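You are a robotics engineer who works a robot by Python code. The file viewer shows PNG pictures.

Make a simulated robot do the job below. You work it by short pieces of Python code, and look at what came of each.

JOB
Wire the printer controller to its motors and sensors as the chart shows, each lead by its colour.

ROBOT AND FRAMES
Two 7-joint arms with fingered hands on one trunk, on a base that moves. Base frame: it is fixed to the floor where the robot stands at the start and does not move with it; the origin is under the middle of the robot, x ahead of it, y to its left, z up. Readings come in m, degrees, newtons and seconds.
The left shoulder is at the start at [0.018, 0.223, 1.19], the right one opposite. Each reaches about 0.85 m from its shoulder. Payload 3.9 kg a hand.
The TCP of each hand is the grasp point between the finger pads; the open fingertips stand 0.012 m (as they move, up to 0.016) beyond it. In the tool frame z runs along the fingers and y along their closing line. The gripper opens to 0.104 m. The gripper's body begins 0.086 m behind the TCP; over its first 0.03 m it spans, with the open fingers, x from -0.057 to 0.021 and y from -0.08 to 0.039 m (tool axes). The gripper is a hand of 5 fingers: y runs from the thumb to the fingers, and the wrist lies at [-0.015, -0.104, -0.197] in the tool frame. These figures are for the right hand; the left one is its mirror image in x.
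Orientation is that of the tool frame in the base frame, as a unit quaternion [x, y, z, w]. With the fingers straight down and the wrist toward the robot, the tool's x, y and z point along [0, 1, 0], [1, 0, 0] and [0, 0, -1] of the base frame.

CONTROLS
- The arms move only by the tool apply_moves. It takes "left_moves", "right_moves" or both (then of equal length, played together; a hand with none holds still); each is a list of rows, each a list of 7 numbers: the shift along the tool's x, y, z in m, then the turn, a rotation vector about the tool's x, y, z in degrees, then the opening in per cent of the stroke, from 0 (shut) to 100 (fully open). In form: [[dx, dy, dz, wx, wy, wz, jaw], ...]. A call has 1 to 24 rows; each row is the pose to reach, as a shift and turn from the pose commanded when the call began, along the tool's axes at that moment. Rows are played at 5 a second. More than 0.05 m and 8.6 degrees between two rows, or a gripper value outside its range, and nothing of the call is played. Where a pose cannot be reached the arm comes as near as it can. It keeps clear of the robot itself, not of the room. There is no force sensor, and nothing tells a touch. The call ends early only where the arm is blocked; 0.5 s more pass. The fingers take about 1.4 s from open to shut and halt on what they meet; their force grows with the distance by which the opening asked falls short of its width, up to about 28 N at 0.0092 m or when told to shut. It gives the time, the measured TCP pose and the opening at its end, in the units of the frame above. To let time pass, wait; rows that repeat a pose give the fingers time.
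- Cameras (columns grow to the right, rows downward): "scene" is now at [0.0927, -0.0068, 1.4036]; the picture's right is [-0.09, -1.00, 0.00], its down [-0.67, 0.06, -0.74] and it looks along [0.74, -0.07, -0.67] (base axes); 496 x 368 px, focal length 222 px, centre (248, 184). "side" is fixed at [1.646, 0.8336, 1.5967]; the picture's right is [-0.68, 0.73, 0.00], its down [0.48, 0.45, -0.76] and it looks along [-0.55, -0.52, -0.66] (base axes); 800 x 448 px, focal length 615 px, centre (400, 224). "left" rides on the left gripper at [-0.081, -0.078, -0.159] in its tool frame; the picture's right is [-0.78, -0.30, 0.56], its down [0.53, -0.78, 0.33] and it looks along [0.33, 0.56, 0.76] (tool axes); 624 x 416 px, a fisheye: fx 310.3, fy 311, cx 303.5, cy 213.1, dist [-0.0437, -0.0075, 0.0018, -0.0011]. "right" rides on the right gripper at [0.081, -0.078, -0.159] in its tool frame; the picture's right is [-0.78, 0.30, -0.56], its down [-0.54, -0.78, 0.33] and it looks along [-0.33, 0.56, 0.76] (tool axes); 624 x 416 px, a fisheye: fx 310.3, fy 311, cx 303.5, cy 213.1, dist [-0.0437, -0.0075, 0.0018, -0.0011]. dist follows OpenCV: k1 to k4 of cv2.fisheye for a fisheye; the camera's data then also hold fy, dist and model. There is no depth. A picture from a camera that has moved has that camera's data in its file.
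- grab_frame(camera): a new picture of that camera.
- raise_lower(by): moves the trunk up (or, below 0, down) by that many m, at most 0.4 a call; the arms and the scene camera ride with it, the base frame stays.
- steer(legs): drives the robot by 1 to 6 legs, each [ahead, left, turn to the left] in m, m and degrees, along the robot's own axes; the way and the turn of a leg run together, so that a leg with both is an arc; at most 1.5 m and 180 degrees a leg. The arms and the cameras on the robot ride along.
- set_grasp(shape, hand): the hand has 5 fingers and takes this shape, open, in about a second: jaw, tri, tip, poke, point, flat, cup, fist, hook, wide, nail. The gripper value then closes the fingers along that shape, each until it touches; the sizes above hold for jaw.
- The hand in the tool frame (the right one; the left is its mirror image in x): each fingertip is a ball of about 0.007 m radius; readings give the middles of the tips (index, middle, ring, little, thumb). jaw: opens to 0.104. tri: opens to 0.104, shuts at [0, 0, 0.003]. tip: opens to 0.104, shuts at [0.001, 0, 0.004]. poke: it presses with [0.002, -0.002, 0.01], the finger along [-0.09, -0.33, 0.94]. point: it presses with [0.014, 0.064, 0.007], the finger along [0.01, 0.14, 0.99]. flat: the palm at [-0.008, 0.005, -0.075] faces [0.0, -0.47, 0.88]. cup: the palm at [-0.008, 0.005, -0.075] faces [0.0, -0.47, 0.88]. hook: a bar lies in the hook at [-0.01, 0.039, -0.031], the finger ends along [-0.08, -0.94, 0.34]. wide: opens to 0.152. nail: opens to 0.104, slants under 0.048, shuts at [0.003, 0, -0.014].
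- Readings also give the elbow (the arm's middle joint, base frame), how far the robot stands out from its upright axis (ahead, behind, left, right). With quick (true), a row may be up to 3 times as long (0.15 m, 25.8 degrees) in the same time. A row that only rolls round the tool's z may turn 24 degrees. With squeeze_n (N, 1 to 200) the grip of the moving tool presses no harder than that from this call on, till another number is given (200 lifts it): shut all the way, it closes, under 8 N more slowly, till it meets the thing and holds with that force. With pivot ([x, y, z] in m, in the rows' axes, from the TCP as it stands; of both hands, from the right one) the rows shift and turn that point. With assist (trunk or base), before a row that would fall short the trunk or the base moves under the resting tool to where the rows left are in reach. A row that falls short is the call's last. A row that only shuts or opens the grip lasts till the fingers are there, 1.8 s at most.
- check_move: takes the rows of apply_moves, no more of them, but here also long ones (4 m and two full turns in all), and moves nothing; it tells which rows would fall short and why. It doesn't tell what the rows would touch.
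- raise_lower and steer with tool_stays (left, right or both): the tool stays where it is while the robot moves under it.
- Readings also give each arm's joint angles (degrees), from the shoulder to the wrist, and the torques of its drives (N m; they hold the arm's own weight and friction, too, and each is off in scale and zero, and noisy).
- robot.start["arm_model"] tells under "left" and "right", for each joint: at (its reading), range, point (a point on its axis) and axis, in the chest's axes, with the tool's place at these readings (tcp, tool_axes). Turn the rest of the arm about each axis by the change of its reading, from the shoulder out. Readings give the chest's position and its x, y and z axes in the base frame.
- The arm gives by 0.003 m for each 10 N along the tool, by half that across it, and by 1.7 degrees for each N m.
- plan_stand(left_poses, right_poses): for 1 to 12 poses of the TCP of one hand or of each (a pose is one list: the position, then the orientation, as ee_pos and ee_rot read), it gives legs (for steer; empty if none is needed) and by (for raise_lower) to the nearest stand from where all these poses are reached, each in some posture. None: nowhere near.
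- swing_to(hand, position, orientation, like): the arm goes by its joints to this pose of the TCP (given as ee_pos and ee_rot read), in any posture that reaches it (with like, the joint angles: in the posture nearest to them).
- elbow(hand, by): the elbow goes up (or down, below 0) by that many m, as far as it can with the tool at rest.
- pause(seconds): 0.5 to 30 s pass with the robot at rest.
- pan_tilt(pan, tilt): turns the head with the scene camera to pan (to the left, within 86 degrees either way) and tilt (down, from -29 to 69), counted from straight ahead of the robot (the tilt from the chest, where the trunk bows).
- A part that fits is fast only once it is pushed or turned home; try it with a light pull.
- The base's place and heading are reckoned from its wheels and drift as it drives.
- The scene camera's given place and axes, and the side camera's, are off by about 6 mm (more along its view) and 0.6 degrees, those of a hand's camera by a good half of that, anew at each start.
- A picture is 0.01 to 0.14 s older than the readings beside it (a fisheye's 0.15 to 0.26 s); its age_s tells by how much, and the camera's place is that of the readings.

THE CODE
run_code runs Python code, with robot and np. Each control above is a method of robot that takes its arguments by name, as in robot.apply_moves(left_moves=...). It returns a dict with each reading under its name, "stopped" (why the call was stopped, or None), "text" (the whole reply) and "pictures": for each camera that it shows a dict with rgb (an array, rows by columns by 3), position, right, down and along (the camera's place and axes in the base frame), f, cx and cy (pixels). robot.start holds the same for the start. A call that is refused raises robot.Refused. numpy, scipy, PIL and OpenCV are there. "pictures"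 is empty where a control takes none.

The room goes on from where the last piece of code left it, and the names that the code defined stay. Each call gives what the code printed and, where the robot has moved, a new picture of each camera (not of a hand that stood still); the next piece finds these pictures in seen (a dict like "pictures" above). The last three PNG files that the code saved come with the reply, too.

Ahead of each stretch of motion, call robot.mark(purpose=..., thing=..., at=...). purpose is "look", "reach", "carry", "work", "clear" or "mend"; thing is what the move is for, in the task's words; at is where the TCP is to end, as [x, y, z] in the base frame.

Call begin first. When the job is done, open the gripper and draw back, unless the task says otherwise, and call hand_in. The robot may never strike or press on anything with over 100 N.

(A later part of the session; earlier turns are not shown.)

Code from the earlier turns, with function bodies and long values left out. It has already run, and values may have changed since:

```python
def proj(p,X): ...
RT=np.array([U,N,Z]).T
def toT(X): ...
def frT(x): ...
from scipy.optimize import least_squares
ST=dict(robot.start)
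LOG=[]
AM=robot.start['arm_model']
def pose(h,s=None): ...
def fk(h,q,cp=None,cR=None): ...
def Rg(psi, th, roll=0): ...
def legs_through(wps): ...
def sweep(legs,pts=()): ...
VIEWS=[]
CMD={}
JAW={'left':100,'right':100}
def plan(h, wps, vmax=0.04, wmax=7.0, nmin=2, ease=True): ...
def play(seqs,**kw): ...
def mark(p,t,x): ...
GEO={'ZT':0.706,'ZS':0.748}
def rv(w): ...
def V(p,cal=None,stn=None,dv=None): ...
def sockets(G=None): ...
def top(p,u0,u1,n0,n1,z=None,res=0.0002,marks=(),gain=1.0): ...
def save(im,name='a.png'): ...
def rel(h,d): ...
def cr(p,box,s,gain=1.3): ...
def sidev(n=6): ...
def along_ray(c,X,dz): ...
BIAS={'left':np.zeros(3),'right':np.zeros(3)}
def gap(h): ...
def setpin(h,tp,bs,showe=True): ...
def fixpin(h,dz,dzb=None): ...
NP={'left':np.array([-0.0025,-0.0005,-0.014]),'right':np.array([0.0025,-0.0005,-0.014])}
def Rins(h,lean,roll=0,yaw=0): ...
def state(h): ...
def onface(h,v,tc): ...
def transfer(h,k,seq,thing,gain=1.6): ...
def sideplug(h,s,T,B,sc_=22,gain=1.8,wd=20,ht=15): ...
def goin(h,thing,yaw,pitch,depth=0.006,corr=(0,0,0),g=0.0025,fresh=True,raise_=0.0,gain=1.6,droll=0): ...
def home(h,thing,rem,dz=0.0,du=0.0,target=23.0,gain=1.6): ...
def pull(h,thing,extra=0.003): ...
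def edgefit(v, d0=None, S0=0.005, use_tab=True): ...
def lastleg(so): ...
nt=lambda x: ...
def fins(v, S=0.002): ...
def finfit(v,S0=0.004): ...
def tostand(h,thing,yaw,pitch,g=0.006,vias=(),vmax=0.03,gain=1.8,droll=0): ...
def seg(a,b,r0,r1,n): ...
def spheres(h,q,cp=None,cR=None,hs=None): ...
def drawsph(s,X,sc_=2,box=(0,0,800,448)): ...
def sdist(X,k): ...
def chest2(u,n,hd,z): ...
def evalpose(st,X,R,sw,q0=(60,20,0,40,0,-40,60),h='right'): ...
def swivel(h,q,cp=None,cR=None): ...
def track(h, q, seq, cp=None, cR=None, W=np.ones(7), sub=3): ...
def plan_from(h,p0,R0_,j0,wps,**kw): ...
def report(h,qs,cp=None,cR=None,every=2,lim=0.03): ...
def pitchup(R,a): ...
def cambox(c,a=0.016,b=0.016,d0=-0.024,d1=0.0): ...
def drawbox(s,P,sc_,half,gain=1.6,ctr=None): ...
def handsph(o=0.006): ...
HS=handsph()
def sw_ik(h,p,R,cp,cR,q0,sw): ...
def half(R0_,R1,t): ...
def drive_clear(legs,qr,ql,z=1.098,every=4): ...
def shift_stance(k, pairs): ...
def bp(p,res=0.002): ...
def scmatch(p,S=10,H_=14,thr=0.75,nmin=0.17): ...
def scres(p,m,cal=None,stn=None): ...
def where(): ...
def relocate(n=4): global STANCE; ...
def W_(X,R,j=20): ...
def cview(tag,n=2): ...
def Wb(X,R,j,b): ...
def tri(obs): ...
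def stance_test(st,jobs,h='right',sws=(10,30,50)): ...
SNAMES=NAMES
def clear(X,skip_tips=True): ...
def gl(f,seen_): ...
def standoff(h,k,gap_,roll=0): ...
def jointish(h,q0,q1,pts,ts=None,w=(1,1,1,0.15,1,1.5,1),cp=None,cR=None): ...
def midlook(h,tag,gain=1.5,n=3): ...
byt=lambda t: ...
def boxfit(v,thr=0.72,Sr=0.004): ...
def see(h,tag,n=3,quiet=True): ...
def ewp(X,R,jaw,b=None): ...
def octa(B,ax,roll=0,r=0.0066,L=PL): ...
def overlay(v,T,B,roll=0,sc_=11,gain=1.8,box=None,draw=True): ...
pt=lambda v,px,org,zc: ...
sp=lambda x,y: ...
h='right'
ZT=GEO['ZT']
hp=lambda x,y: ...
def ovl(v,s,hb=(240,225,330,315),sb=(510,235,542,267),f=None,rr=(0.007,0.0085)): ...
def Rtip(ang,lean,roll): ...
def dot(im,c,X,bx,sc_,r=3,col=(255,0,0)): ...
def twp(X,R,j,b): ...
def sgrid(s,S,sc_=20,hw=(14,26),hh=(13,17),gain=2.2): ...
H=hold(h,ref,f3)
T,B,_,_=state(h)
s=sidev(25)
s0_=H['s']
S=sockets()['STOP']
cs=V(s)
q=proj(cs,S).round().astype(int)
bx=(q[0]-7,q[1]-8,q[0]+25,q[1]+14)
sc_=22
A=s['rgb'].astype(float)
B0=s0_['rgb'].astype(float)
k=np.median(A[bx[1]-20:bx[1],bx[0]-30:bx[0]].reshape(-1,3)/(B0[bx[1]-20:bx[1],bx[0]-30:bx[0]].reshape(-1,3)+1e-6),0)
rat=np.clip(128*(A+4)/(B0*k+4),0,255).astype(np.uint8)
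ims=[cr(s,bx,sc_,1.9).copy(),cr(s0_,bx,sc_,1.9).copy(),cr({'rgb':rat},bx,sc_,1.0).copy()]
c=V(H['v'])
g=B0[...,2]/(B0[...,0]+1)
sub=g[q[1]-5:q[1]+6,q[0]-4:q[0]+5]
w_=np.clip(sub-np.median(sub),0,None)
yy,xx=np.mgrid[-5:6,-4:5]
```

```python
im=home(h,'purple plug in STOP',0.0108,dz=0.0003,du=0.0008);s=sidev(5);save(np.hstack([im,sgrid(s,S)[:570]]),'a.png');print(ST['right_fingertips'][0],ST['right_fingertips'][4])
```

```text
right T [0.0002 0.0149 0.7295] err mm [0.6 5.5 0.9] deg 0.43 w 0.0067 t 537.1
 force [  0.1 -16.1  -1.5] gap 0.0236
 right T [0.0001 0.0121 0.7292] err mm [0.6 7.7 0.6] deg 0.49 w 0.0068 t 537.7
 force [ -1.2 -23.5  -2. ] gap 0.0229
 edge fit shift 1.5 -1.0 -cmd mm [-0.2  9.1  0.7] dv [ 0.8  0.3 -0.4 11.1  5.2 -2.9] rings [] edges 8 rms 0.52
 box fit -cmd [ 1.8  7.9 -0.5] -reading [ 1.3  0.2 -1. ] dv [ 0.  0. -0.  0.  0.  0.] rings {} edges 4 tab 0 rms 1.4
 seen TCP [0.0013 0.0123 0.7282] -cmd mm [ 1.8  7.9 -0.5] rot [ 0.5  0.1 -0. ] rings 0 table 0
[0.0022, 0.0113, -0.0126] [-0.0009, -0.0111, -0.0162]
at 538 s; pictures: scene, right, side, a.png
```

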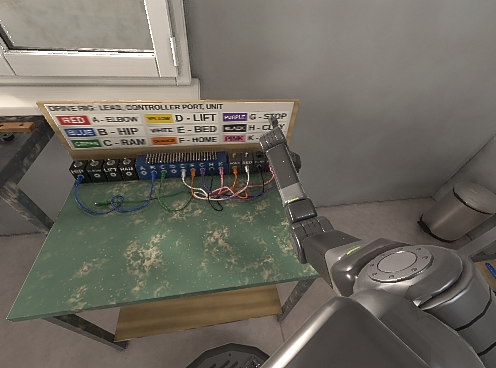

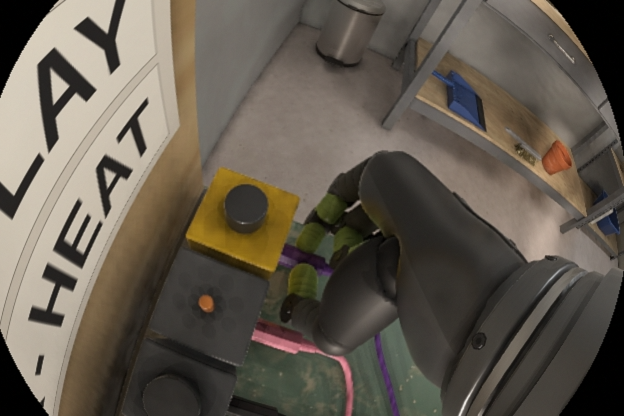

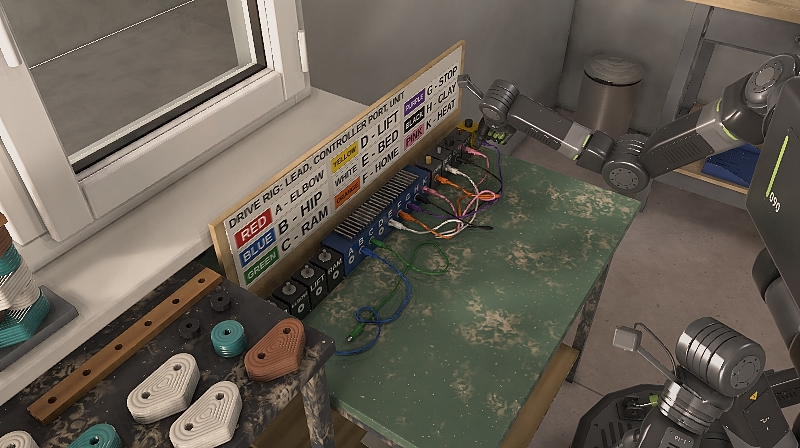

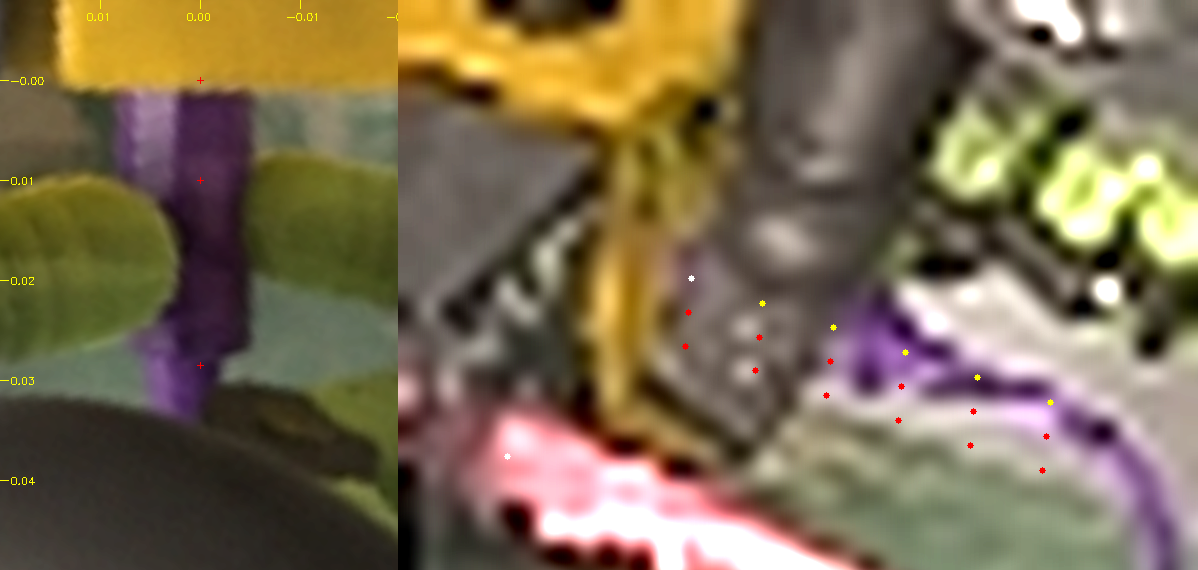

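```python
im=pull(h,'purple plug in STOP',extra=0.003);s=sidev(5);save(np.hstack([im,sgrid(s,S)[:570]]),'a.png')
```

```text
right T [0.0006 0.0155 0.7289] err mm [ 1.1 -2.6 -0.1] deg 0.2 w 0.0062 t 538.6
 pull force [2.5 5.5 3. ] gap 0.0225
 edge fit shift 0.0 1.0 -cmd mm [ 0.  -4.3  0.2] dv [-0.7  0.4 -0.   6.1  0.8  1.8] rings [] edges 8 rms 0.43
 box fit -cmd [ 0.5 -3.5  0.2] -reading [-0.6 -0.8  0.3] dv [-0. -0. -0.  0. -0.  0.] rings {} edges 8 tab 0 rms 0.94
 seen TCP [0.     0.0146 0.7292] -cmd mm [ 0.5 -3.5  0.2] rot [0.1 0.1 0.3] rings 0 table 0
at 539 s; pictures: scene, left, side, a.png
```

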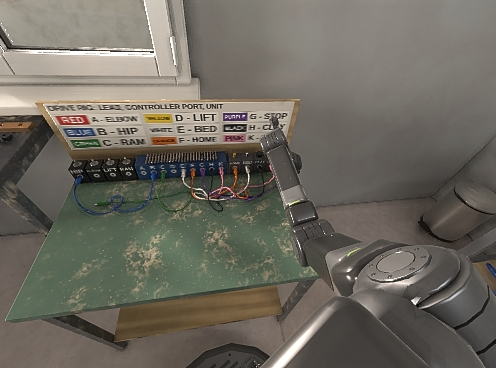

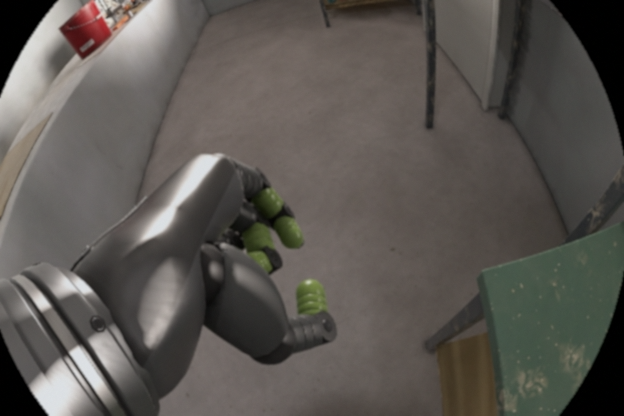

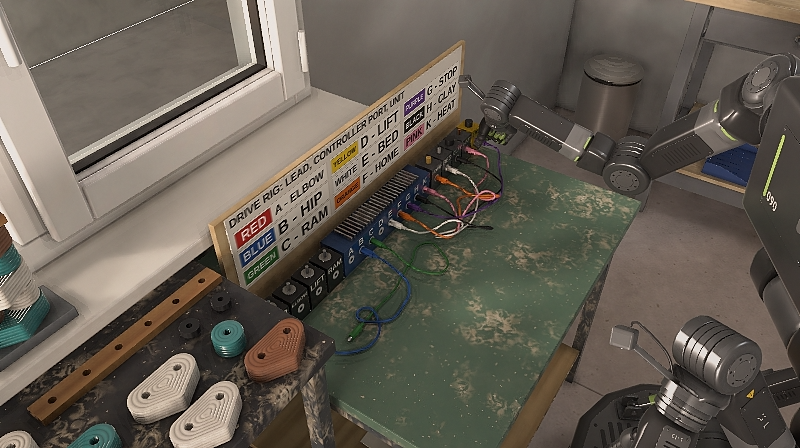

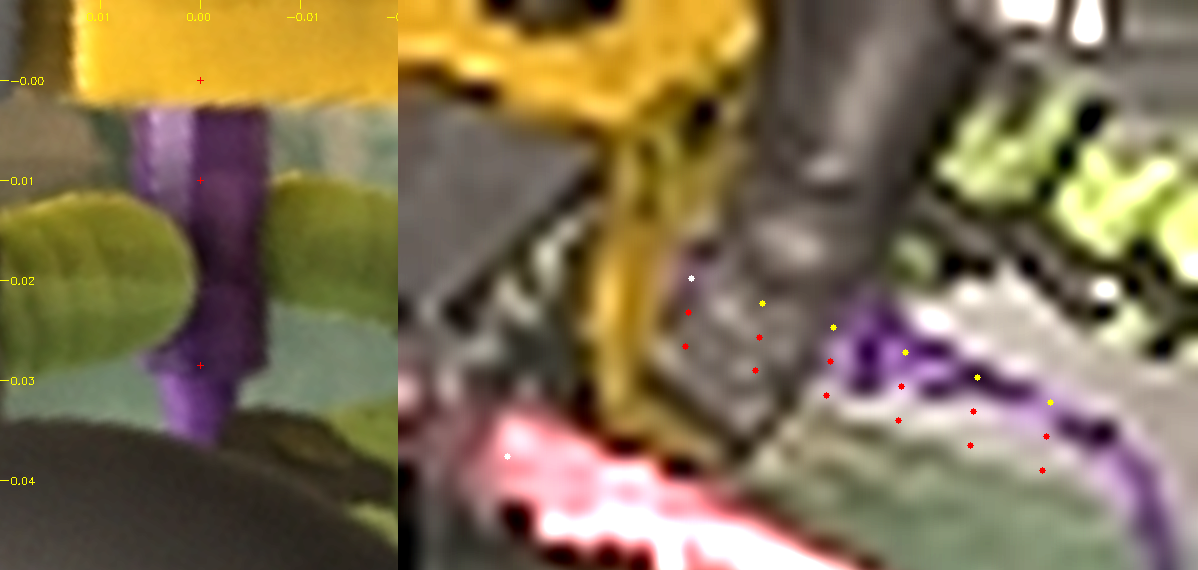

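```python
for i,(tag,r) in enumerate(LOG):
    if 'time_s' in r and 395<r['time_s']<470:
        try:
            b=r['robot x, y, heading'];print(i,tag,r['time_s'],np.round(b,3).tolist(),np.round(r['right_ee_pos'],3).tolist(),np.round(r['right_joint angles']).astype(int).tolist(),round(r['chest position'][2],3),r['right_gripper_width'],r['head pan, tilt'])
        except Exception as e: print(i,tag,e)
print(np.round(ST['left_joint angles']),toT(pose('left')[0]),ST['stands out'])
print([(v['id'],v['cam'],v['tag'],v['stance']) for v in VIEWS if v['stance'] in(3,4,5)])
print(AM['right']['range'])
```

```text
201 move 395.2 [1.073, 0.903, -51.1] [1.019, 0.165, 0.728] [34, 37, -7, 79, 15, -96, 134] 1.099 0.0065 [-38.0, 42.0]
202 move 395.9 [1.073, 0.904, -51.1] [1.019, 0.163, 0.728] [35, 37, -7, 78, 15, -96, 133] 1.098 0.0069 [-38.0, 42.0]
203 move 397.0 [1.073, 0.903, -51.0] [1.019, 0.167, 0.73] [33, 38, -8, 80, 16, -96, 135] 1.098 0.0054 [-38.0, 42.0]
204 move 397.8 [1.073, 0.903, -51.0] [1.019, 0.167, 0.73] [34, 38, -8, 80, 16, -96, 135] 1.098 0.0097 [-38.0, 42.0]
205 move 399.4 [1.073, 0.903, -51.0] [1.008, 0.232, 0.831] [26, 44, -2, 109, 18, -112, 138] 1.098 0.0207 [-38.0, 42.0]
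206 swing 401.0 [1.073, 0.903, -51.1] [1.115, 0.272, 1.124] [54, 63, -34, 135, -6, -96, 128] 1.099 0.0207 [-38.0, 42.0]
207 elbow 402.9 [1.073, 0.903, -51.1] [1.116, 0.271, 1.125] [38, 18, 3, 135, -22, -83, 79] 1.099 0.0207 [-38.0, 42.0]
208 steer 411.7 [0.111, 0.111, 22.8] [0.731, -0.028, 1.124] [38, 18, 3, 135, -22, -83, 80] 1.099 0.0207 [-38.0, 42.0]
209 steer 413.2 [0.179, 0.096, 22.8] [0.803, -0.047, 1.123] [38, 18, 3, 135, -22, -83, 80] 1.099 0.0207 [-38.0, 42.0]
210 move 415.4 [0.179, 0.096, 22.8] [0.798, -0.087, 0.801] [14, 15, 9, 118, -15, -84, 79] 1.098 0.0235 [-38.0, 42.0]
211 move 416.8 [0.179, 0.096, 22.8] [0.868, -0.078, 0.716] [23, 15, 6, 92, -15, -74, 81] 1.099 0.0235 [-38.0, 42.0]
212 move 418.5 [0.179, 0.096, 22.8] [0.948, -0.067, 0.694] [38, 15, 4, 66, -18, -63, 83] 1.099 0.0236 [-38.0, 42.0]
213 move 419.4 [0.179, 0.096, 22.8] [0.948, -0.067, 0.693] [38, 15, 4, 66, -18, -63, 83] 1.099 0.0144 [-38.0, 42.0]
214 move 420.3 [0.179, 0.096, 22.8] [0.948, -0.067, 0.693] [37, 15, 4, 66, -18, -63, 83] 1.099 0.0085 [-38.0, 42.0]
215 move 423.9 [0.179, 0.096, 22.8] [0.78, -0.075, 1.109] [40, 20, 6, 139, -18, -97, 75] 1.098 0.0069 [-38.0, 42.0]
216 move 427.8 [0.179, 0.096, 22.8] [0.744, -0.035, 1.593] [110, 14, -12, 93, -25, -78, 77] 1.099 0.0064 [-38.0, 42.0]
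217 move 431.9 [0.179, 0.096, 22.8] [0.752, 0.151, 1.608] [116, 8, -29, 77, -17, -74, 100] 1.1 0.0067 [-38.0, 42.0]
218 steer 439.3 [0.747, 0.838, -53.9] [0.937, 0.298, 1.608] [116, 8, -29, 77, -17, -74, 100] 1.1 0.0067 [-38.0, 42.0]
219 move 449.9 [0.747, 0.838, -53.9] [0.85, 0.328, 1.166] [50, 14, -34, 140, -49, -106, 109] 1.099 0.0059 [-38.0, 42.0]
220 move 453.5 [0.747, 0.838, -53.9] [0.572, 0.189, 0.748] [14, 16, 21, 108, -22, -96, 97] 1.101 0.0053 [-38.0, 42.0]
221 move 455.8 [0.747, 0.838, -53.9] [0.572, 0.112, 0.733] [27, 20, 19, 86, -22, -91, 96] 1.101 0.0061 [-38.0, 42.0]
222 move 457.3 [0.747, 0.838, -53.9] [0.574, 0.1, 0.732] [31, 20, 19, 81, -24, -91, 98] 1.101 0.0061 [-38.0, 42.0]
223 move 458.2 [0.747, 0.838, -53.9] [0.574, 0.106, 0.732] [30, 20, 19, 83, -24, -91, 98] 1.1 0.0058 [-38.0, 42.0]
224 move 459.9 [0.747, 0.838, -53.9] [0.569, 0.196, 0.7] [12, 13, 17, 101, -31, -92, 104] 1.101 0.0061 [-38.0, 42.0]
225 move 461.6 [0.747, 0.838, -53.9] [0.568, 0.195, 0.696] [12, 13, 17, 100, -31, -91, 105] 1.101 0.02 [-38.0, 42.0]
226 move 463.3 [0.747, 0.838, -53.9] [0.571, 0.2, 0.7] [25, 8, 18, 87, -46, -106, 123] 1.101 0.0201 [-38.0, 42.0]
227 move 464.0 [0.747, 0.838, -53.9] [0.57, 0.2, 0.694] [25, 8, 18, 86, -46, -105, 124] 1.101 0.0201 [-38.0, 42.0]
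228 move 464.8 [0.747, 0.838, -53.9] [0.57, 0.2, 0.694] [25, 8, 18, 86, -46, -105, 124] 1.101 0.0112 [-38.0, 42.0]
229 move 465.5 [0.747, 0.838, -53.9] [0.568, 0.201, 0.693] [25, 8, 18, 86, -46, -105, 124] 1.101 0.0091 [-38.0, 42.0]
230 move 468.4 [0.747, 0.838, -53.9] [0.569, 0.175, 0.73] [17, 14, 22, 102, -23, -94, 98] 1.102 0.0075 [-38.0, 42.0]
[   9.    7.    6.  144.  -24. -114.   62.] [0.7425 0.5676 0.8345] [0.525, 0.408, 0.399, 0.627]
[(109, 'right', 'FR0', 3), (110, 'left', 'FR0L', 3), (111, 'right', 'hoverO2', 3), (112, 'right', 'ref', 3), (113, 'right', 'HOMEstand', 3), (114, 'right', 'fresh', 3), (115, 'right', 'in', 3), (116, 'right', 'in3', 3), (117, 'right', 'in4', 3), (118, 'right', 'touch', 3), (119, 'right', 'in5', 3), (120, 'right', 'in6', 3), (121, 'right', 'in7', 3), (122, 'right', 'regrip', 3), (123, 'right', 'push', 3), (124, 'right', 'push', 3), (125, 'right', 'pull', 3), (126, 'right', 'hoverO1', 3), (127, 'right', 'hoverO1', 3), (128, 'right', 'ref', 3), (129, 'right', 'Fstand', 3), (130, 'right', 'fresh', 3), (131, 'right', 'in', 3), (132, 'right', 'push', 3), (133, 'right', 'pull', 3), (134, 'right', 'hoverB2', 3), (135, 'right', 'ref', 3), (136, 'right', 'CLAYstand', 3), (137, 'right', 'fresh', 3), (138, 'right', 'in', 3), (139, 'right', 'eased', 3), (140, 'right', 'in', 3), (141, 'right', 'push', 3), (142, 'right', 'push', 3), (143, 'right', 'push', 3), (144, 'right', 'pull', 3), (145, 'right', 'hoverB1', 3), (146, 'right', 'ref', 3), (147, 'right', 'Hstand', 3), (148, 'right', 'fresh', 3), (149, 'right', 'in', 3), (150, 'right', 'push', 3), (151, 'right', 'pull', 3), (152, 'right', 'blue3hover', 3), (153, 'right', 'ref', 3), (154, 'right', 'HIPmid', 3), (155, 'right', 'HIPstand', 3), (156, 'right', 'in', 3), (157, 'right', 'in2', 3), (158, 'right',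 'push', 3), (159, 'right', 'push', 3), (160, 'right', 'pull', 3), (161, 'right', 'pull2', 3), (162, 'right', 'green hover', 3), (163, 'right', 'green pinch', 3), (164, 'right', 'green swept', 3), (165, 'right', 'green swept2', 3), (166, 'right', 'green pinch2', 3), (167, 'right', 'green moved', 3), (168, 'right', 'ref', 3), (169, 'right', 'Cstand', 3), (170, 'right', 'in', 3), (171, 'right', 'push', 3), (172, 'right', 'pull', 3), (173, 'right', 'now', 3), (174, 'right', 'Eover', 4), (176, 'scene', 'sc4', 4), (177, 'right', 'chan1', 5), (178, 'right', 'pdown', 5), (179, 'right', 'pref', 5)]
[[-66.0, 170.0], [-23.0, 147.0], [-147.0, 147.0], [2.0, 144.0], [-164.0, 164.0], [-115.0, 115.0], [-172.0, 172.0]]
at 539 s; pictures: none, as the robot has not moved
```

```python
save(cr(VIEWS[177],(0,0,624,416),2.2,1.5),'a.png')
save(cr(VIEWS[179],(0,0,624,416),2.2,1.5),'b.png')
save(np.vstack([top(VIEWS[i],0.25,0.78,-0.29,-0.07,z=GEO['ZT']+0.004,res=0.0004,gain=2.0)[:548] for i in(177,179)]),'c.png')
print([V(VIEWS[i])['position'].round(3) for i in(174,176,177,178,179)])
```

```text
[array([-0.005, -0.056,  1.204]), array([-0.319,  0.072,  1.306]), array([ 0.244, -0.12 ,  0.893]), array([ 0.325, -0.118,  0.87 ]), array([ 0.324, -0.118,  0.869])]
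at 539 s; pictures: a.png, b.png, c.png
```

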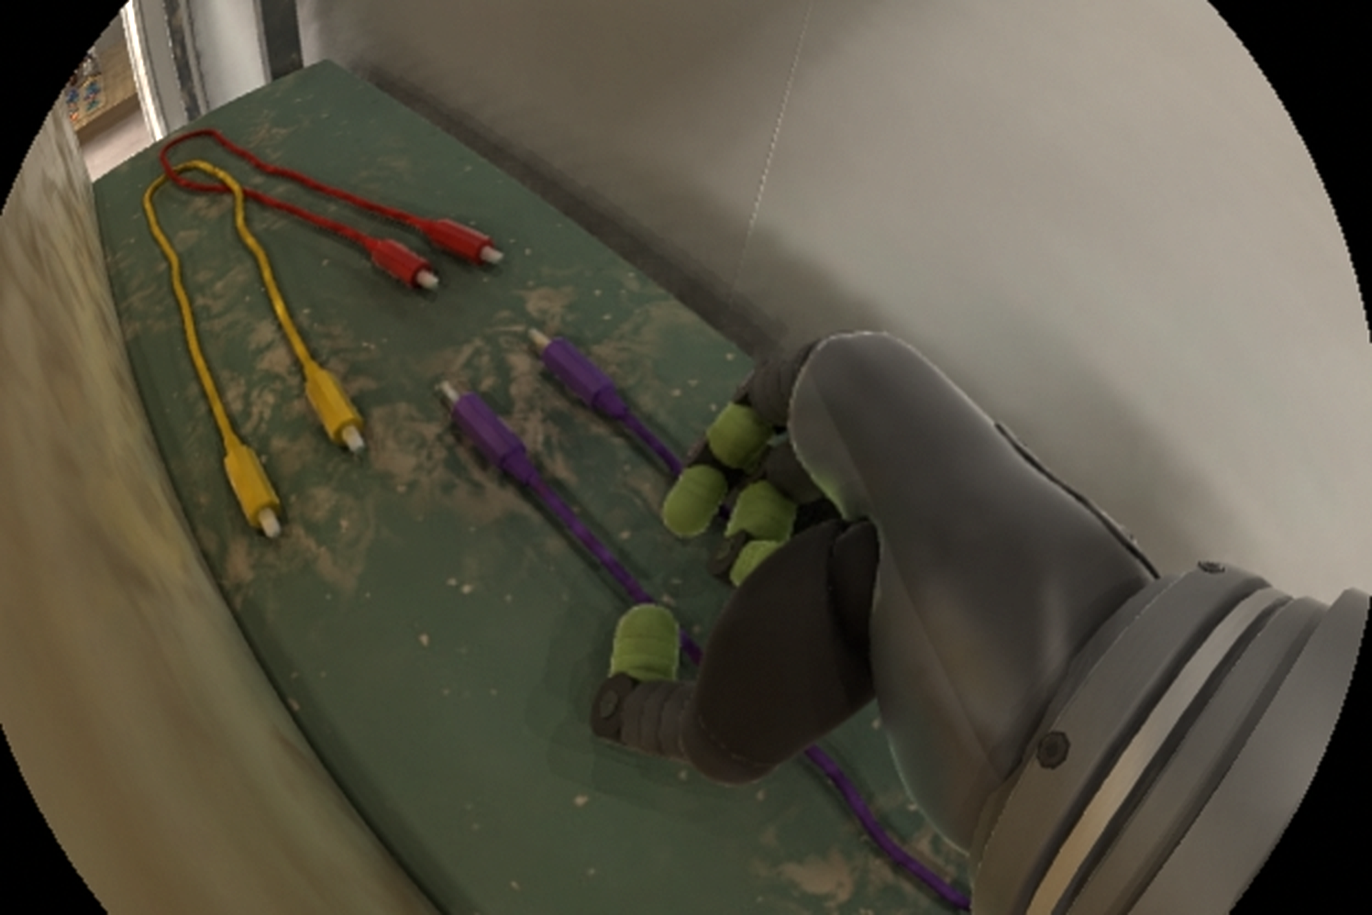

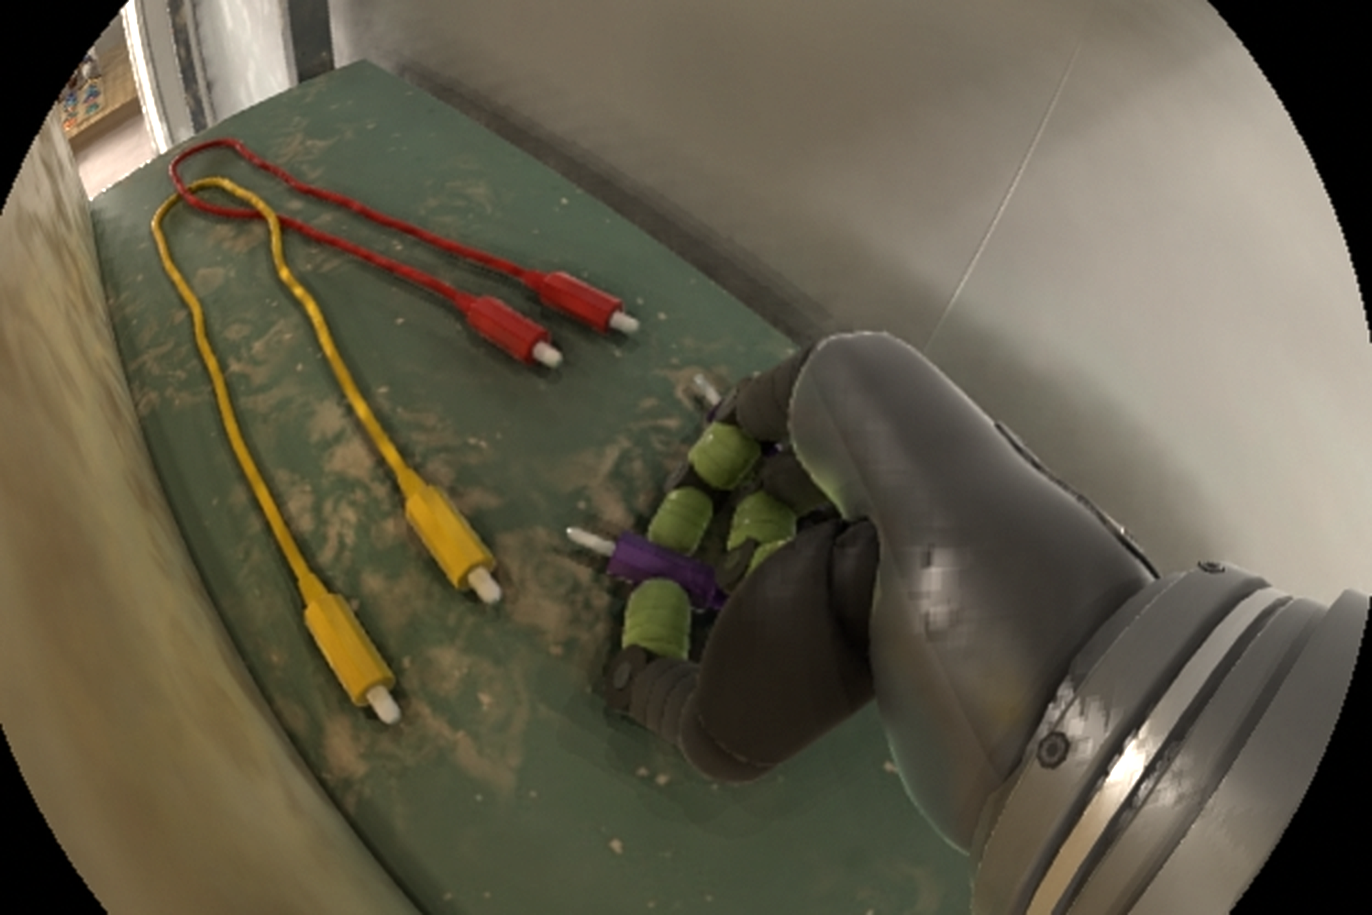

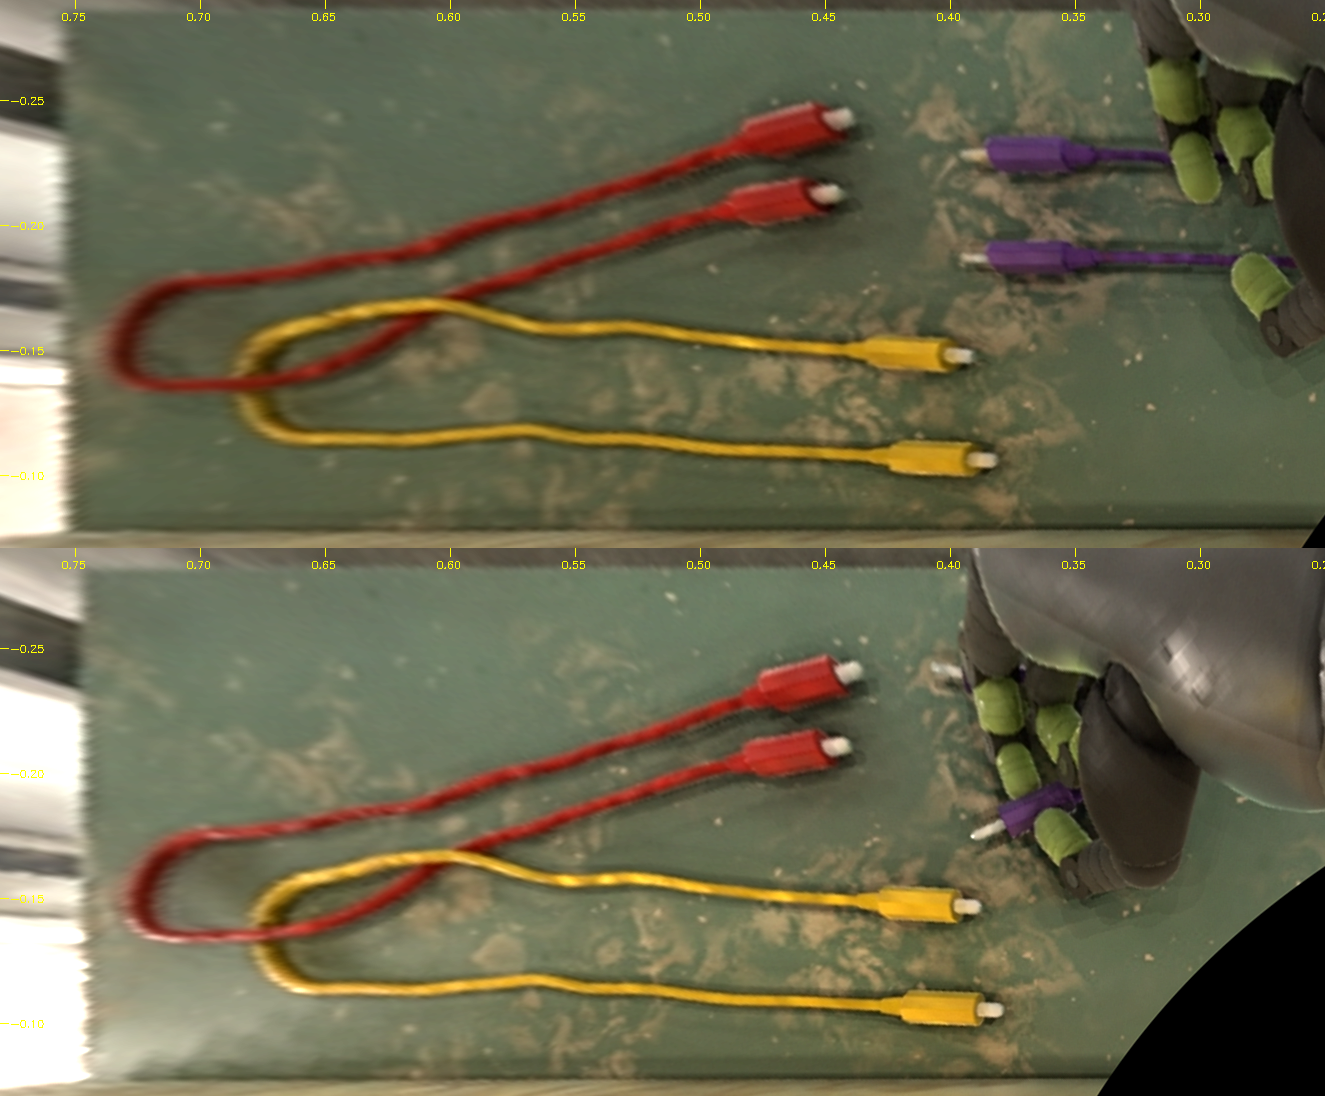

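```python
print(SNAMES); print(HS.round(3))
E=(-0.375,0.065,15.8,1.098);cp,cR=chest2(*E)
q_t=np.array([38,18,3,135,-22,-83,79.]);p,R,pts=fk(h,q_t,cp,cR);print(toT(pts).round(3))
for psi in(55,65,75,85):
  for th in(35,42,50):
    R=Rg(psi,th);p=frT([0.416,-0.148,ZT+0.006])-R@NP[h];best=[]
    for q0 in([38,15,4,66,-18,-63,83],[38,15,4,66,100,-63,0],[38,15,4,66,-100,63,0],[38,15,4,66,-18,20,-60],[38,15,4,66,-60,-40,-60]):
      for sw in(0,15,30):
        q,e=sw_ik(h,p,R,cp,cR,q0,sw)
        if e<0.002:
            c=clear(spheres(h,q,cp,cR));rg=np.array(AM[h]['range']);m=min((q-rg[:,0]).min(),(rg[:,1]-q).min())
            best.append((min(v[0] for v in c.values()),round(m),sw,q.round().astype(int).tolist(),{k:v for k,v in c.items() if v[0]<0.03}))
    best=[b for b in best if b[1]>5];best.sort(key=lambda b:-b[0]);print(psi,th,best[:1])
```

```text
['ua0', 'ua1', 'ua2', 'ua3', 'ua4', 'ua5', 'fa0', 'fa1', 'fa2', 'fa3', 'fa4', 'wrist', 'idx', 'idx', 'idx', 'idx', 'idx', 'fing', 'fing', 'fing', 'fing', 'fing', 'fing', 'fing', 'fing', 'fing', 'thumb', 'thumb', 'thumb', 'thumb', 'thumb', 'palm', 'palm', 'palm', 'palm', 'cam', 'cam', 'cam']
[[ 0.003  0.017 -0.014  0.008]
 [ 0.004  0.033 -0.026  0.009]
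 [ 0.004  0.045 -0.05   0.01 ]
 [ 0.004  0.035 -0.07   0.012]
 [ 0.004  0.025 -0.09   0.014]
 [-0.014  0.012 -0.04   0.009]
 [-0.014  0.035 -0.052  0.01 ]
 [-0.014  0.025 -0.085  0.012]
 [-0.031  0.012 -0.043  0.009]
 [-0.031  0.035 -0.055  0.01 ]
 [-0.031  0.025 -0.088  0.012]
 [-0.046  0.012 -0.048  0.009]
 [-0.046  0.035 -0.06   0.01 ]
 [-0.046  0.025 -0.093  0.012]
 [ 0.002 -0.018 -0.015  0.008]
 [ 0.002 -0.041 -0.018  0.009]
 [ 0.003 -0.047 -0.045  0.011]
 [ 0.002 -0.048 -0.075  0.016]
 [ 0.    -0.048 -0.105  0.02 ]
 [-0.017 -0.012 -0.103  0.04 ]
 [-0.016 -0.036 -0.126  0.039]
 [-0.016 -0.061 -0.149  0.037]
 [-0.015 -0.085 -0.172  0.036]
 [ 0.085 -0.085 -0.168  0.018]
 [ 0.058 -0.088 -0.174  0.013]
 [ 0.03  -0.09  -0.18   0.008]]
[[-0.293 -0.071  1.094]
 [-0.274 -0.138  1.094]
 [-0.219 -0.153  1.014]
 [-0.073 -0.186  0.838]
 [-0.036 -0.162  0.926]
 [ 0.003 -0.113  1.122]
 [ 0.055 -0.13   1.123]]
55 35 [(0.007, 38, 0, [52, 15, 14, 42, 24, -45, -82], {'board': (0.009, 'idx'), 'sill': (0.007, 'wrist')})]
55 42 [(0.005, 36, 0, [48, 13, 14, 48, 21, -40, -83], {'board': (0.005, 'idx'), 'sill': (0.024, 'wrist')})]
55 50 [(0.001, 35, 0, [44, 12, 14, 52, 19, -34, -85], {'table': (0.024, 'cam'), 'board': (0.001, 'idx')})]
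65 35 [(0.006, 34, 0, [55, 17, 15, 36, 35, -49, -98], {'board': (0.01, 'idx'), 'sill': (0.006, 'wrist')})]
65 42 [(0.008, 39, 0, [50, 16, 16, 43, 34, -45, -101], {'board': (0.008, 'idx'), 'sill': (0.022, 'wrist')})]
65 50 [(0.007, 37, 0, [45, 14, 16, 49, 35, -39, -106], {'table': (0.024, 'cam'), 'board': (0.007, 'idx')})]
75 35 [(0.005, 21, 0, [61, 21, 14, 23, 44, -52, -115], {'wall': (0.018, 'wrist'), 'board': (0.01, 'idx'), 'sill': (0.005, 'wrist')})]
75 42 [(0.01, 29, 0, [54, 18, 16, 35, -135, 50, 63], {'wall': (0.023, 'wrist'), 'board': (0.01, 'idx'), 'sill': (0.019, 'wrist')})]
75 50 [(0.009, 32, 0, [48, 17, 18, 43, -132, 45, 57], {'table': (0.024, 'cam'), 'wall': (0.028, 'wrist'), 'board': (0.009, 'idx')})]
85 35 []
85 42 [(0.001, 15, 0, [63, 22, 14, 17, -126, 53, 45], {'wall': (0.001, 'wrist'), 'board': (0.012, 'idx'), 'sill': (0.017, 'wrist')})]
85 50 [(0.003, 29, 0, [54, 20, 17, 31, -123, 52, 41], {'table': (0.024, 'cam'), 'wall': (0.003, 'wrist'), 'board': (0.012, 'idx')})]
at 539 s; pictures: none, as the robot has not moved
```

```python
E=(-0.358,0.065,15.8,1.098);cp,cR=chest2(*E);rg=np.array(AM[h]['range'],float)
def best_ik(X,R,starts,sws=(0,15,30),cp=cp,cR=cR,lim=0.03):
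    p=frT(X)-R@NP[h];best=[]
    for q0 in starts:
      for sw in sws:
        q,e=sw_ik(h,p,R,cp,cR,q0,sw)
        if e<0.002:
            c=clear(spheres(h,q,cp,cR));m=min((q-rg[:,0]).min(),(rg[:,1]-q).min())
            best.append((min(v[0] for v in c.values()),round(m),sw,q.round().astype(int).tolist(),{k:v for k,v in c.items() if v[0]<lim}))
    best=[b for b in best if b[1]>3];best.sort(key=lambda b:-b[0]);return best[:1]
for psi in(-80,-70,-60,-50):
  for th in(-30,-38,-46,-54): print(psi,th,best_ik([0.466,-0.207,ZT+0.006],Rg(psi,th),[[38,15,4,66,-18,-63,83]]))
print('yellow')
for psi in(70,76):
  for th in(42,46): print(psi,th,best_ik([0.414,-0.148,ZT+0.006],Rg(psi,th),[[50,16,16,43,34,-45,-101]]))
print('lay')
for X in([0.05,0.28,0.712],[0.12,0.28,0.712],[0.18,0.27,0.712],[0.25,0.28,0.712],[0.25,0.3,1.28],[0.1,0.3,1.28]):
    r_=least_squares(lambda q:np.r_[(fk(h,q,cp,cR)[0]-frT(X))*2000,(q-[55,-5,-40,60,0,-60,0])*[.5,1,.5,.15,.3,.3,.1],(fk(h,q,cp,cR)[1][2,2]+0.9)*(200 if X[2]<1 else 0)],[55,-5,-40,60,0,-60,0],bounds=(rg[:,0]+6,rg[:,1]-6));p_,R_,pts=fk(h,r_.x,cp,cR)
    print(X,toT(p_).round(3),r_.x.round(),'z',(RT.T@R_[:,2]).round(2),'y',(RT.T@R_[:,1]).round(2),'el',toT(pts[3]).round(2),{k:v for k,v in clear(spheres(h,r_.x,cp,cR)).items() if v[0]<0.06})
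```

```text
-80 -30 []
-80 -38 []
-80 -46 [(0.002, 20, 15, [59, 15, -6, 22, -41, -41, 132], {'table': (0.006, 'fing'), 'wall': (0.027, 'idx'), 'board': (0.002, 'wrist')})]
-80 -54 [(-0.002, 24, 0, [55, 12, 10, 26, -61, -34, 140], {'table': (-0.002, 'fing'), 'wall': (0.026, 'idx'), 'board': (0.002, 'ua4')})]
-70 -30 []
-70 -38 [(0.014, 24, 15, [59, 17, -4, 26, -27, -40, 108], {'table': (0.014, 'fing'), 'wall': (0.02, 'fing'), 'board': (0.019, 'ua4'), 'sill': (0.025, 'cam')})]
-70 -46 [(0.006, 30, 0, [53, 14, 12, 32, -39, -33, 108], {'table': (0.006, 'fing'), 'wall': (0.019, 'fing'), 'board': (0.012, 'ua4')})]
-70 -54 [(-0.002, 32, 0, [50, 13, 13, 34, -45, -25, 119], {'table': (-0.002, 'fing'), 'wall': (0.018, 'fing'), 'board': (0.016, 'ua4')})]
-60 -30 [(0.011, 19, 0, [62, 16, 11, 21, -27, -38, 83], {'table': (0.022, 'fing'), 'wall': (0.011, 'fing'), 'board': (0.016, 'ua4'), 'sill': (0.013, 'fa4')})]
-60 -38 [(0.008, 29, 0, [56, 16, 13, 31, -23, -34, 82], {'table': (0.014, 'fing'), 'wall': (0.008, 'fing'), 'board': (0.019, 'ua4'), 'sill': (0.025, 'cam')})]
-60 -46 [(0.006, 33, 0, [51, 15, 15, 35, -20, -27, 84], {'table': (0.006, 'fing'), 'wall': (0.007, 'fing'), 'board': (0.024, 'ua4')})]
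-60 -54 [(-0.002, 33, 0, [49, 15, 16, 35, -19, -19, 87], {'table': (-0.002, 'fing'), 'wall': (0.006, 'fing'), 'board': (0.029, 'ua4')})]
-50 -30 [(0.002, 22, 0, [61, 18, 13, 24, -13, -35, 62], {'table': (0.022, 'fing'), 'wall': (0.002, 'fing'), 'board': (0.026, 'ua4'), 'sill': (0.015, 'wrist')})]
-50 -38 [(-0.001, 28, 0, [55, 18, 15, 30, -5, -31, 59], {'table': (0.014, 'fing'), 'wall': (-0.001, 'fing'), 'sill': (0.025, 'cam')})]
-50 -46 [(-0.004, 30, 0, [52, 18, 17, 32, 5, -24, 54], {'table': (0.006, 'fing'), 'wall': (-0.004, 'fing')})]
-50 -54 [(-0.005, 29, 0, [50, 18, 18, 31, 21, -17, 43], {'table': (-0.002, 'fing'), 'wall': (-0.005, 'fing')})]
yellow
70 42 [(0.009, 39, 0, [46, 16, 18, 50, 38, -51, -106], {'board': (0.009, 'idx'), 'sill': (0.021, 'wrist')})]
70 46 [(0.008, 38, 0, [44, 15, 18, 52, 38, -48, -108], {'board': (0.008, 'idx')})]
76 42 [(0.01, 40, 0, [48, 17, 18, 45, 43, -54, -114], {'wall': (0.021, 'wrist'), 'board': (0.01, 'idx'), 'sill': (0.019, 'wrist')})]
76 46 [(0.009, 39, 0, [46, 16, 19, 49, 44, -51, -117], {'wall': (0.023, 'wrist'), 'board': (0.009, 'idx'), 'sill': (0.029, 'wrist')})]
lay
[0.05, 0.28, 0.712] [0.05  0.28  0.712] [ 40.  -6. -53.  87.  13. -87. -20.] z [ 0.3 -0.3 -0.9] y [ 0.09  0.95 -0.28] el [-0.09 -0.04  0.83] {'table': (0.054, 'idx'), 'board': (0.004, 'ua5'), 'boxes': (0.016, 'ua5')}
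[0.12, 0.28, 0.712] [0.12  0.28  0.712] [ 43.  -6. -49.  79.   9. -80. -17.] z [ 0.32 -0.29 -0.9 ] y [ 0.26  0.94 -0.21] el [-0.07 -0.03  0.84] {'table': (0.057, 'idx'), 'board': (-0.007, 'ua5'), 'boxes': (0.009, 'ua5')}
[0.18, 0.27, 0.712] [0.18  0.27  0.712] [ 47.  -6. -45.  71.   6. -73. -12.] z [ 0.32 -0.3  -0.9 ] y [ 0.42  0.9  -0.15] el [-0.06 -0.03  0.86] {'board': (-0.016, 'ua5'), 'boxes': (0.01, 'ua5')}
[0.25, 0.28, 0.712] [0.25  0.28  0.712] [ 51.  -6. -43.  59.   3. -57.  -6.] z [ 0.38 -0.2  -0.9 ] y [0.51 0.86 0.02] el [-0.04 -0.02  0.87] {'board': (-0.016, 'ua5'), 'boxes': (0.02, 'ua5')}
[0.25, 0.3, 1.28] [0.25 0.3  1.28] [ 75.  -6. -32.  91.  -8. -43. -11.] z [ 0.96  0.26 -0.08] y [-0.11  0.64  0.76] el [ 0.03 -0.01  0.99] {'board': (-0.015, 'ua4')}
[0.1, 0.3, 1.28] [0.1  0.3  1.28] [ 66.  -6. -36. 115.  -4. -48.  -1.] z [ 0.83  0.56 -0.03] y [-0.25  0.42  0.87] el [ 0.01 -0.01  0.94] {'board': (-0.031, 'ua4')}
at 539 s; pictures: none, as the robot has not moved
```

```python
RY=Rg(68,44);qG,e=sw_ik(h,frT([0.414,-0.148,ZT+0.006])-RY@NP[h],RY,cp,cR,[46,16,18,50,38,-51,-106],2);print(qG.round(),e)
# way in, worked backwards from the grip
def Wn(X,R,j=18,b=None): return (frT(np.array(X)-(BIAS['right'] if b is None else b))-R@NP['right'],R,j)
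back=[Wn((0.36,-0.158,ZT+0.022),Rg(64,47)),Wn((0.29,-0.172,ZT+0.035),Rg(58,47)),Wn((0.235,-0.178,0.81),pitchup(Rg(56,47),6)),Wn((0.225,-0.176,0.96),pitchup(Rg(56,47),24)),Wn((0.22,-0.17,1.10),pitchup(Rg(56,47),42))]
c0=CMD[h];CMD[h]=(frT([0.414,-0.148,ZT+0.006])-RY@NP[h],RY);seq=plan(h,back);CMD[h]=c0
qs=track(h,qG,seq,cp,cR);report(h,qs,cp,cR,every=2,lim=0.04)
T2=qs[-1];print(T2.round())
legs=legs_through([(-0.09,0.775,-45),(-0.455,0.46,-5),(-0.45,0.085,15),E[:3]]);print(np.round(legs,3),sweep(legs)[:,3].min())
print(drive_clear(legs,T2,np.array(ST['left_joint angles'])))
```

```text
[  44.   15.   16.   52.   37.  -48. -103.] 2.220446049250313e-14
  0 [ 0.41 -0.15  0.7 ] [40, 15, 17, 60, 35, -49, -100] sw 3 el [-0.05 -0.17  0.84] {'board': (0.011, 'idx'), 'sill': (0.033, 'wrist')}
  2 [ 0.35 -0.17  0.72] [27, 11, 20, 83, 27, -54, -89] sw 3 el [-0.11 -0.17  0.8 ] {'board': (0.023, 'idx')}
  4 [ 0.28 -0.18  0.74] [16, 7, 23, 103, 22, -60, -82] sw 2 el [-0.17 -0.16  0.78] {'board': (0.032, 'idx')}
  6 [ 0.25 -0.19  0.81] [13, 5, 25, 118, 21, -65, -79] sw 2 el [-0.19 -0.16  0.77] {'board': (0.034, 'idx')}
  8 [ 0.24 -0.18  0.88] [15, 6, 26, 126, 22, -67, -78] sw 2 el [-0.18 -0.16  0.77] {'board': (0.033, 'idx')}
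  10 [ 0.24 -0.18  0.95] [19, 8, 26, 132, 23, -68, -77] sw 1 el [-0.16 -0.16  0.78] {'board': (0.035, 'idx')}
  12 [ 0.23 -0.18  1.03] [24, 9, 26, 135, 23, -68, -76] sw 0 el [-0.13 -0.17  0.79] {}
  14 [ 0.23 -0.18  1.09] [30, 11, 25, 137, 23, -67, -76] sw -1 el [-0.1  -0.16  0.81] {}
  15 [ 0.23 -0.18  1.1 ] [32, 11, 25, 137, 23, -67, -76] sw -1 el [-0.09 -0.16  0.81] {}
[ 32.  11.  25. 137.  23. -67. -76.]
[[-0.253 -0.263 16.518]
 [-0.202 -0.449 40.   ]
 [-0.028 -0.376 20.   ]
 [ 0.083 -0.044  0.8  ]] 0.3151765055885422
{('right', 'table'): (0.057, 'ua5', np.float64(0.26), np.float64(0.73)), ('right', 'board'): (0.03, 'cam', np.float64(-0.46), np.float64(0.15)), ('right', 'wall'): (0.055, 'wrist', np.float64(-0.36), np.float64(0.07)), ('right', 'boxes'): (0.083, 'ua5', np.float64(-0.36), np.float64(0.07)), ('right', 'frame'): (0.116, 'idx', np.float64(-0.36), np.float64(0.07))}
at 539 s; pictures: none, as the robot has not moved
```

```python
wT=Wn((0.215,-0.165,1.15),pitchup(Rg(56,47),48));T2,e=sw_ik(h,wT[0],wT[1],cp,cR,T2,4);print(T2.round(),e)
print(drive_clear(legs,T2,np.array(ST['left_joint angles'])))
q_now=np.array(ST['right_joint angles']);pT,RT2,_=fk(h,T2);print(toT(pT))
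R=CMD[h][1];up=-R[:,2]*0+RT@rv([0,np.radians(-7),0])@np.array([0,0,1.])
w0=[(CMD[h][0]+RT@np.array([0,0.010,0])+up*0.03,R,19),(frT([0.0,0.07,0.82]),R,20)]
c0=CMD[h];q1=track(h,q_now,plan(h,w0))[-1];print(q1.round())
mids=jointish(h,q1,T2,[[0.04,0.14,0.93],[0.12,0.16,1.05],[0.2,0.13,1.13]],ts=[0.22,0.5,0.78])
wps=w0+[(p,R_,20) for p,R_,_ in mids]+[(pT,RT2,20)]
seq=plan(h,wps,vmax=0.048,wmax=8.3);print(len(seq));qs=track(h,q_now,seq);report(h,qs,every=3,lim=0.05)
```

```text
[ 35.  17.  21. 137.  21. -65. -70.] 1.9984014443252818e-13
{('right', 'table'): (0.076, 'ua5', np.float64(0.26), np.float64(0.73)), ('right', 'board'): (0.053, 'cam', np.float64(-0.46), np.float64(0.15)), ('right', 'wall'): (0.048, 'ua5', np.float64(-0.36), np.float64(0.07)), ('right', 'boxes'): (0.1, 'ua5', np.float64(-0.36), np.float64(0.07))}
[0.1629 0.1064 1.1575]
[  31.   25.   16.   98.  -20. -114.   93.]
29
  0 [-0.    0.02  0.75] [33, 24, 15, 80, -20, -99, 100] sw 14 el [0.04 0.39 0.84] {'board': (0.043, 'cam'), 'boxes': (0.017, 'thumb')}
  3 [0.01 0.08 0.86] [30, 26, 16, 107, -20, -115, 89] sw 16 el [0.03 0.4  0.84] {}
  6 [0.03 0.13 0.9 ] [21, 29, 17, 126, -15, -115, 75] sw 22 el [-0.01  0.43  0.83] {}
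  9 [0.05 0.14 0.95] [16, 33, 21, 137, -2, -107, 63] sw 26 el [-0.04  0.44  0.83] {}
  12 [0.08 0.15 0.99] [16, 39, 27, 141, 17, -100, 49] sw 29 el [-0.07  0.43  0.85] {}
  15 [0.11 0.15 1.04] [21, 47, 27, 139, 36, -95, 35] sw 32 el [-0.09  0.4   0.89] {}
  18 [0.16 0.14 1.08] [29, 53, 17, 138, 38, -84, 23] sw 38 el [-0.1   0.38  0.93] {}
  21 [0.2  0.13 1.12] [29, 54, 10, 138, 28, -66, 11] sw 43 el [-0.1   0.38  0.93] {}
  24 [0.19 0.12 1.15] [28, 58, 4, 138, 16, -57, 0] sw 50 el [-0.11  0.38  0.94] {}
  27 [0.17 0.11 1.16] [23, 63, 5, 137, 5, -53, -9] sw 57 el [-0.14  0.39  0.96] {}
  28 [0.16 0.11 1.16] [22, 64, 5, 137, 4, -53, -10] sw 58 el [-0.14  0.4   0.96] {}
at 539 s; pictures: none, as the robot has not moved
```

```python
w0=[(CMD[h][0]+RT@np.array([0,0.010,0])+up*0.03,R,19),(frT([0.0,0.06,0.83]),Rins(h,34,-7,8),20)]
q1=track(h,q_now,plan(h,w0))[-1];print(q1.round())
mids=jointish(h,q1,T2,[[0.04,0.11,0.94],[0.10,0.13,1.05],[0.15,0.12,1.12]],ts=[0.25,0.52,0.78])
wps=w0+[(p,R_,20) for p,R_,_ in mids]+[(pT,RT2,20)]
s0=[(rel(h,[0,-0.002,0]),R,17)];c0=CMD[h];CMD[h]=s0[0][:2];JAW[h]=17;seq=plan(h,wps,vmax=0.048,wmax=8.3);CMD[h]=c0;JAW[h]=0
print(len(seq));qs=track(h,q_now,seq);report(h,qs,every=3,lim=0.05);print(np.array(qs).min(0).round(),np.array(qs).max(0).round())
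if np.array(qs)[:,5].min()>-114 and np.array(qs)[:,3].max()<143.5:
    mark('clear','purple plug in STOP',pT);r=play({h:s0+seq});print(np.round(ST['right_joint angles']),toT(ST['right_elbow']))
```

```text
[ 22.  24.  22. 108. -14. -99.  94.]
26
  0 [-0.    0.02  0.75] [33, 24, 15, 80, -20, -99, 100] sw 14 el [0.04 0.39 0.84] {'board': (0.043, 'cam'), 'boxes': (0.017, 'thumb')}
  3 [0.   0.06 0.84] [21, 24, 22, 110, -14, -99, 93] sw 17 el [0.01 0.44 0.82] {}
  6 [0.02 0.1  0.9 ] [13, 31, 20, 125, -7, -97, 80] sw 27 el [-0.04  0.46  0.82] {}
  9 [0.05 0.11 0.96] [9, 40, 22, 135, 3, -92, 67] sw 35 el [-0.08  0.46  0.85] {}
  12 [0.08 0.12 1.01] [7, 49, 27, 138, 18, -82, 53] sw 42 el [-0.12  0.45  0.89] {}
  15 [0.11 0.12 1.07] [8, 60, 27, 138, 28, -72, 39] sw 50 el [-0.15  0.43  0.94] {}
  18 [0.14 0.12 1.11] [7, 65, 24, 138, 22, -58, 27] sw 57 el [-0.16  0.43  0.97] {}
  21 [0.16 0.11 1.14] [9, 73, 16, 138, 10, -52, 20] sw 67 el [-0.17  0.42  1.01] {}
  24 [0.16 0.11 1.16] [18, 82, 1, 137, -3, -52, 15] sw 77 el [-0.18  0.41  1.05] {}
  25 [0.16 0.11 1.16] [20, 82, -2, 137, -5, -53, 13] sw 77 el [-0.18  0.41  1.05] {}
[   7.   24.   -2.   80.  -20. -103.   13.] [ 33.  82.  28. 138.  28. -52. 100.]
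 right T [0.163  0.1073 1.1582] err mm [0.1 0.9 0.7] deg 0.41 w 0.0199 t 545.9
[ 20.  80.  -1. 137.  -3. -52.  11.] [-0.1717  0.4068  1.0433]
at 546 s; pictures: scene, right, side
```

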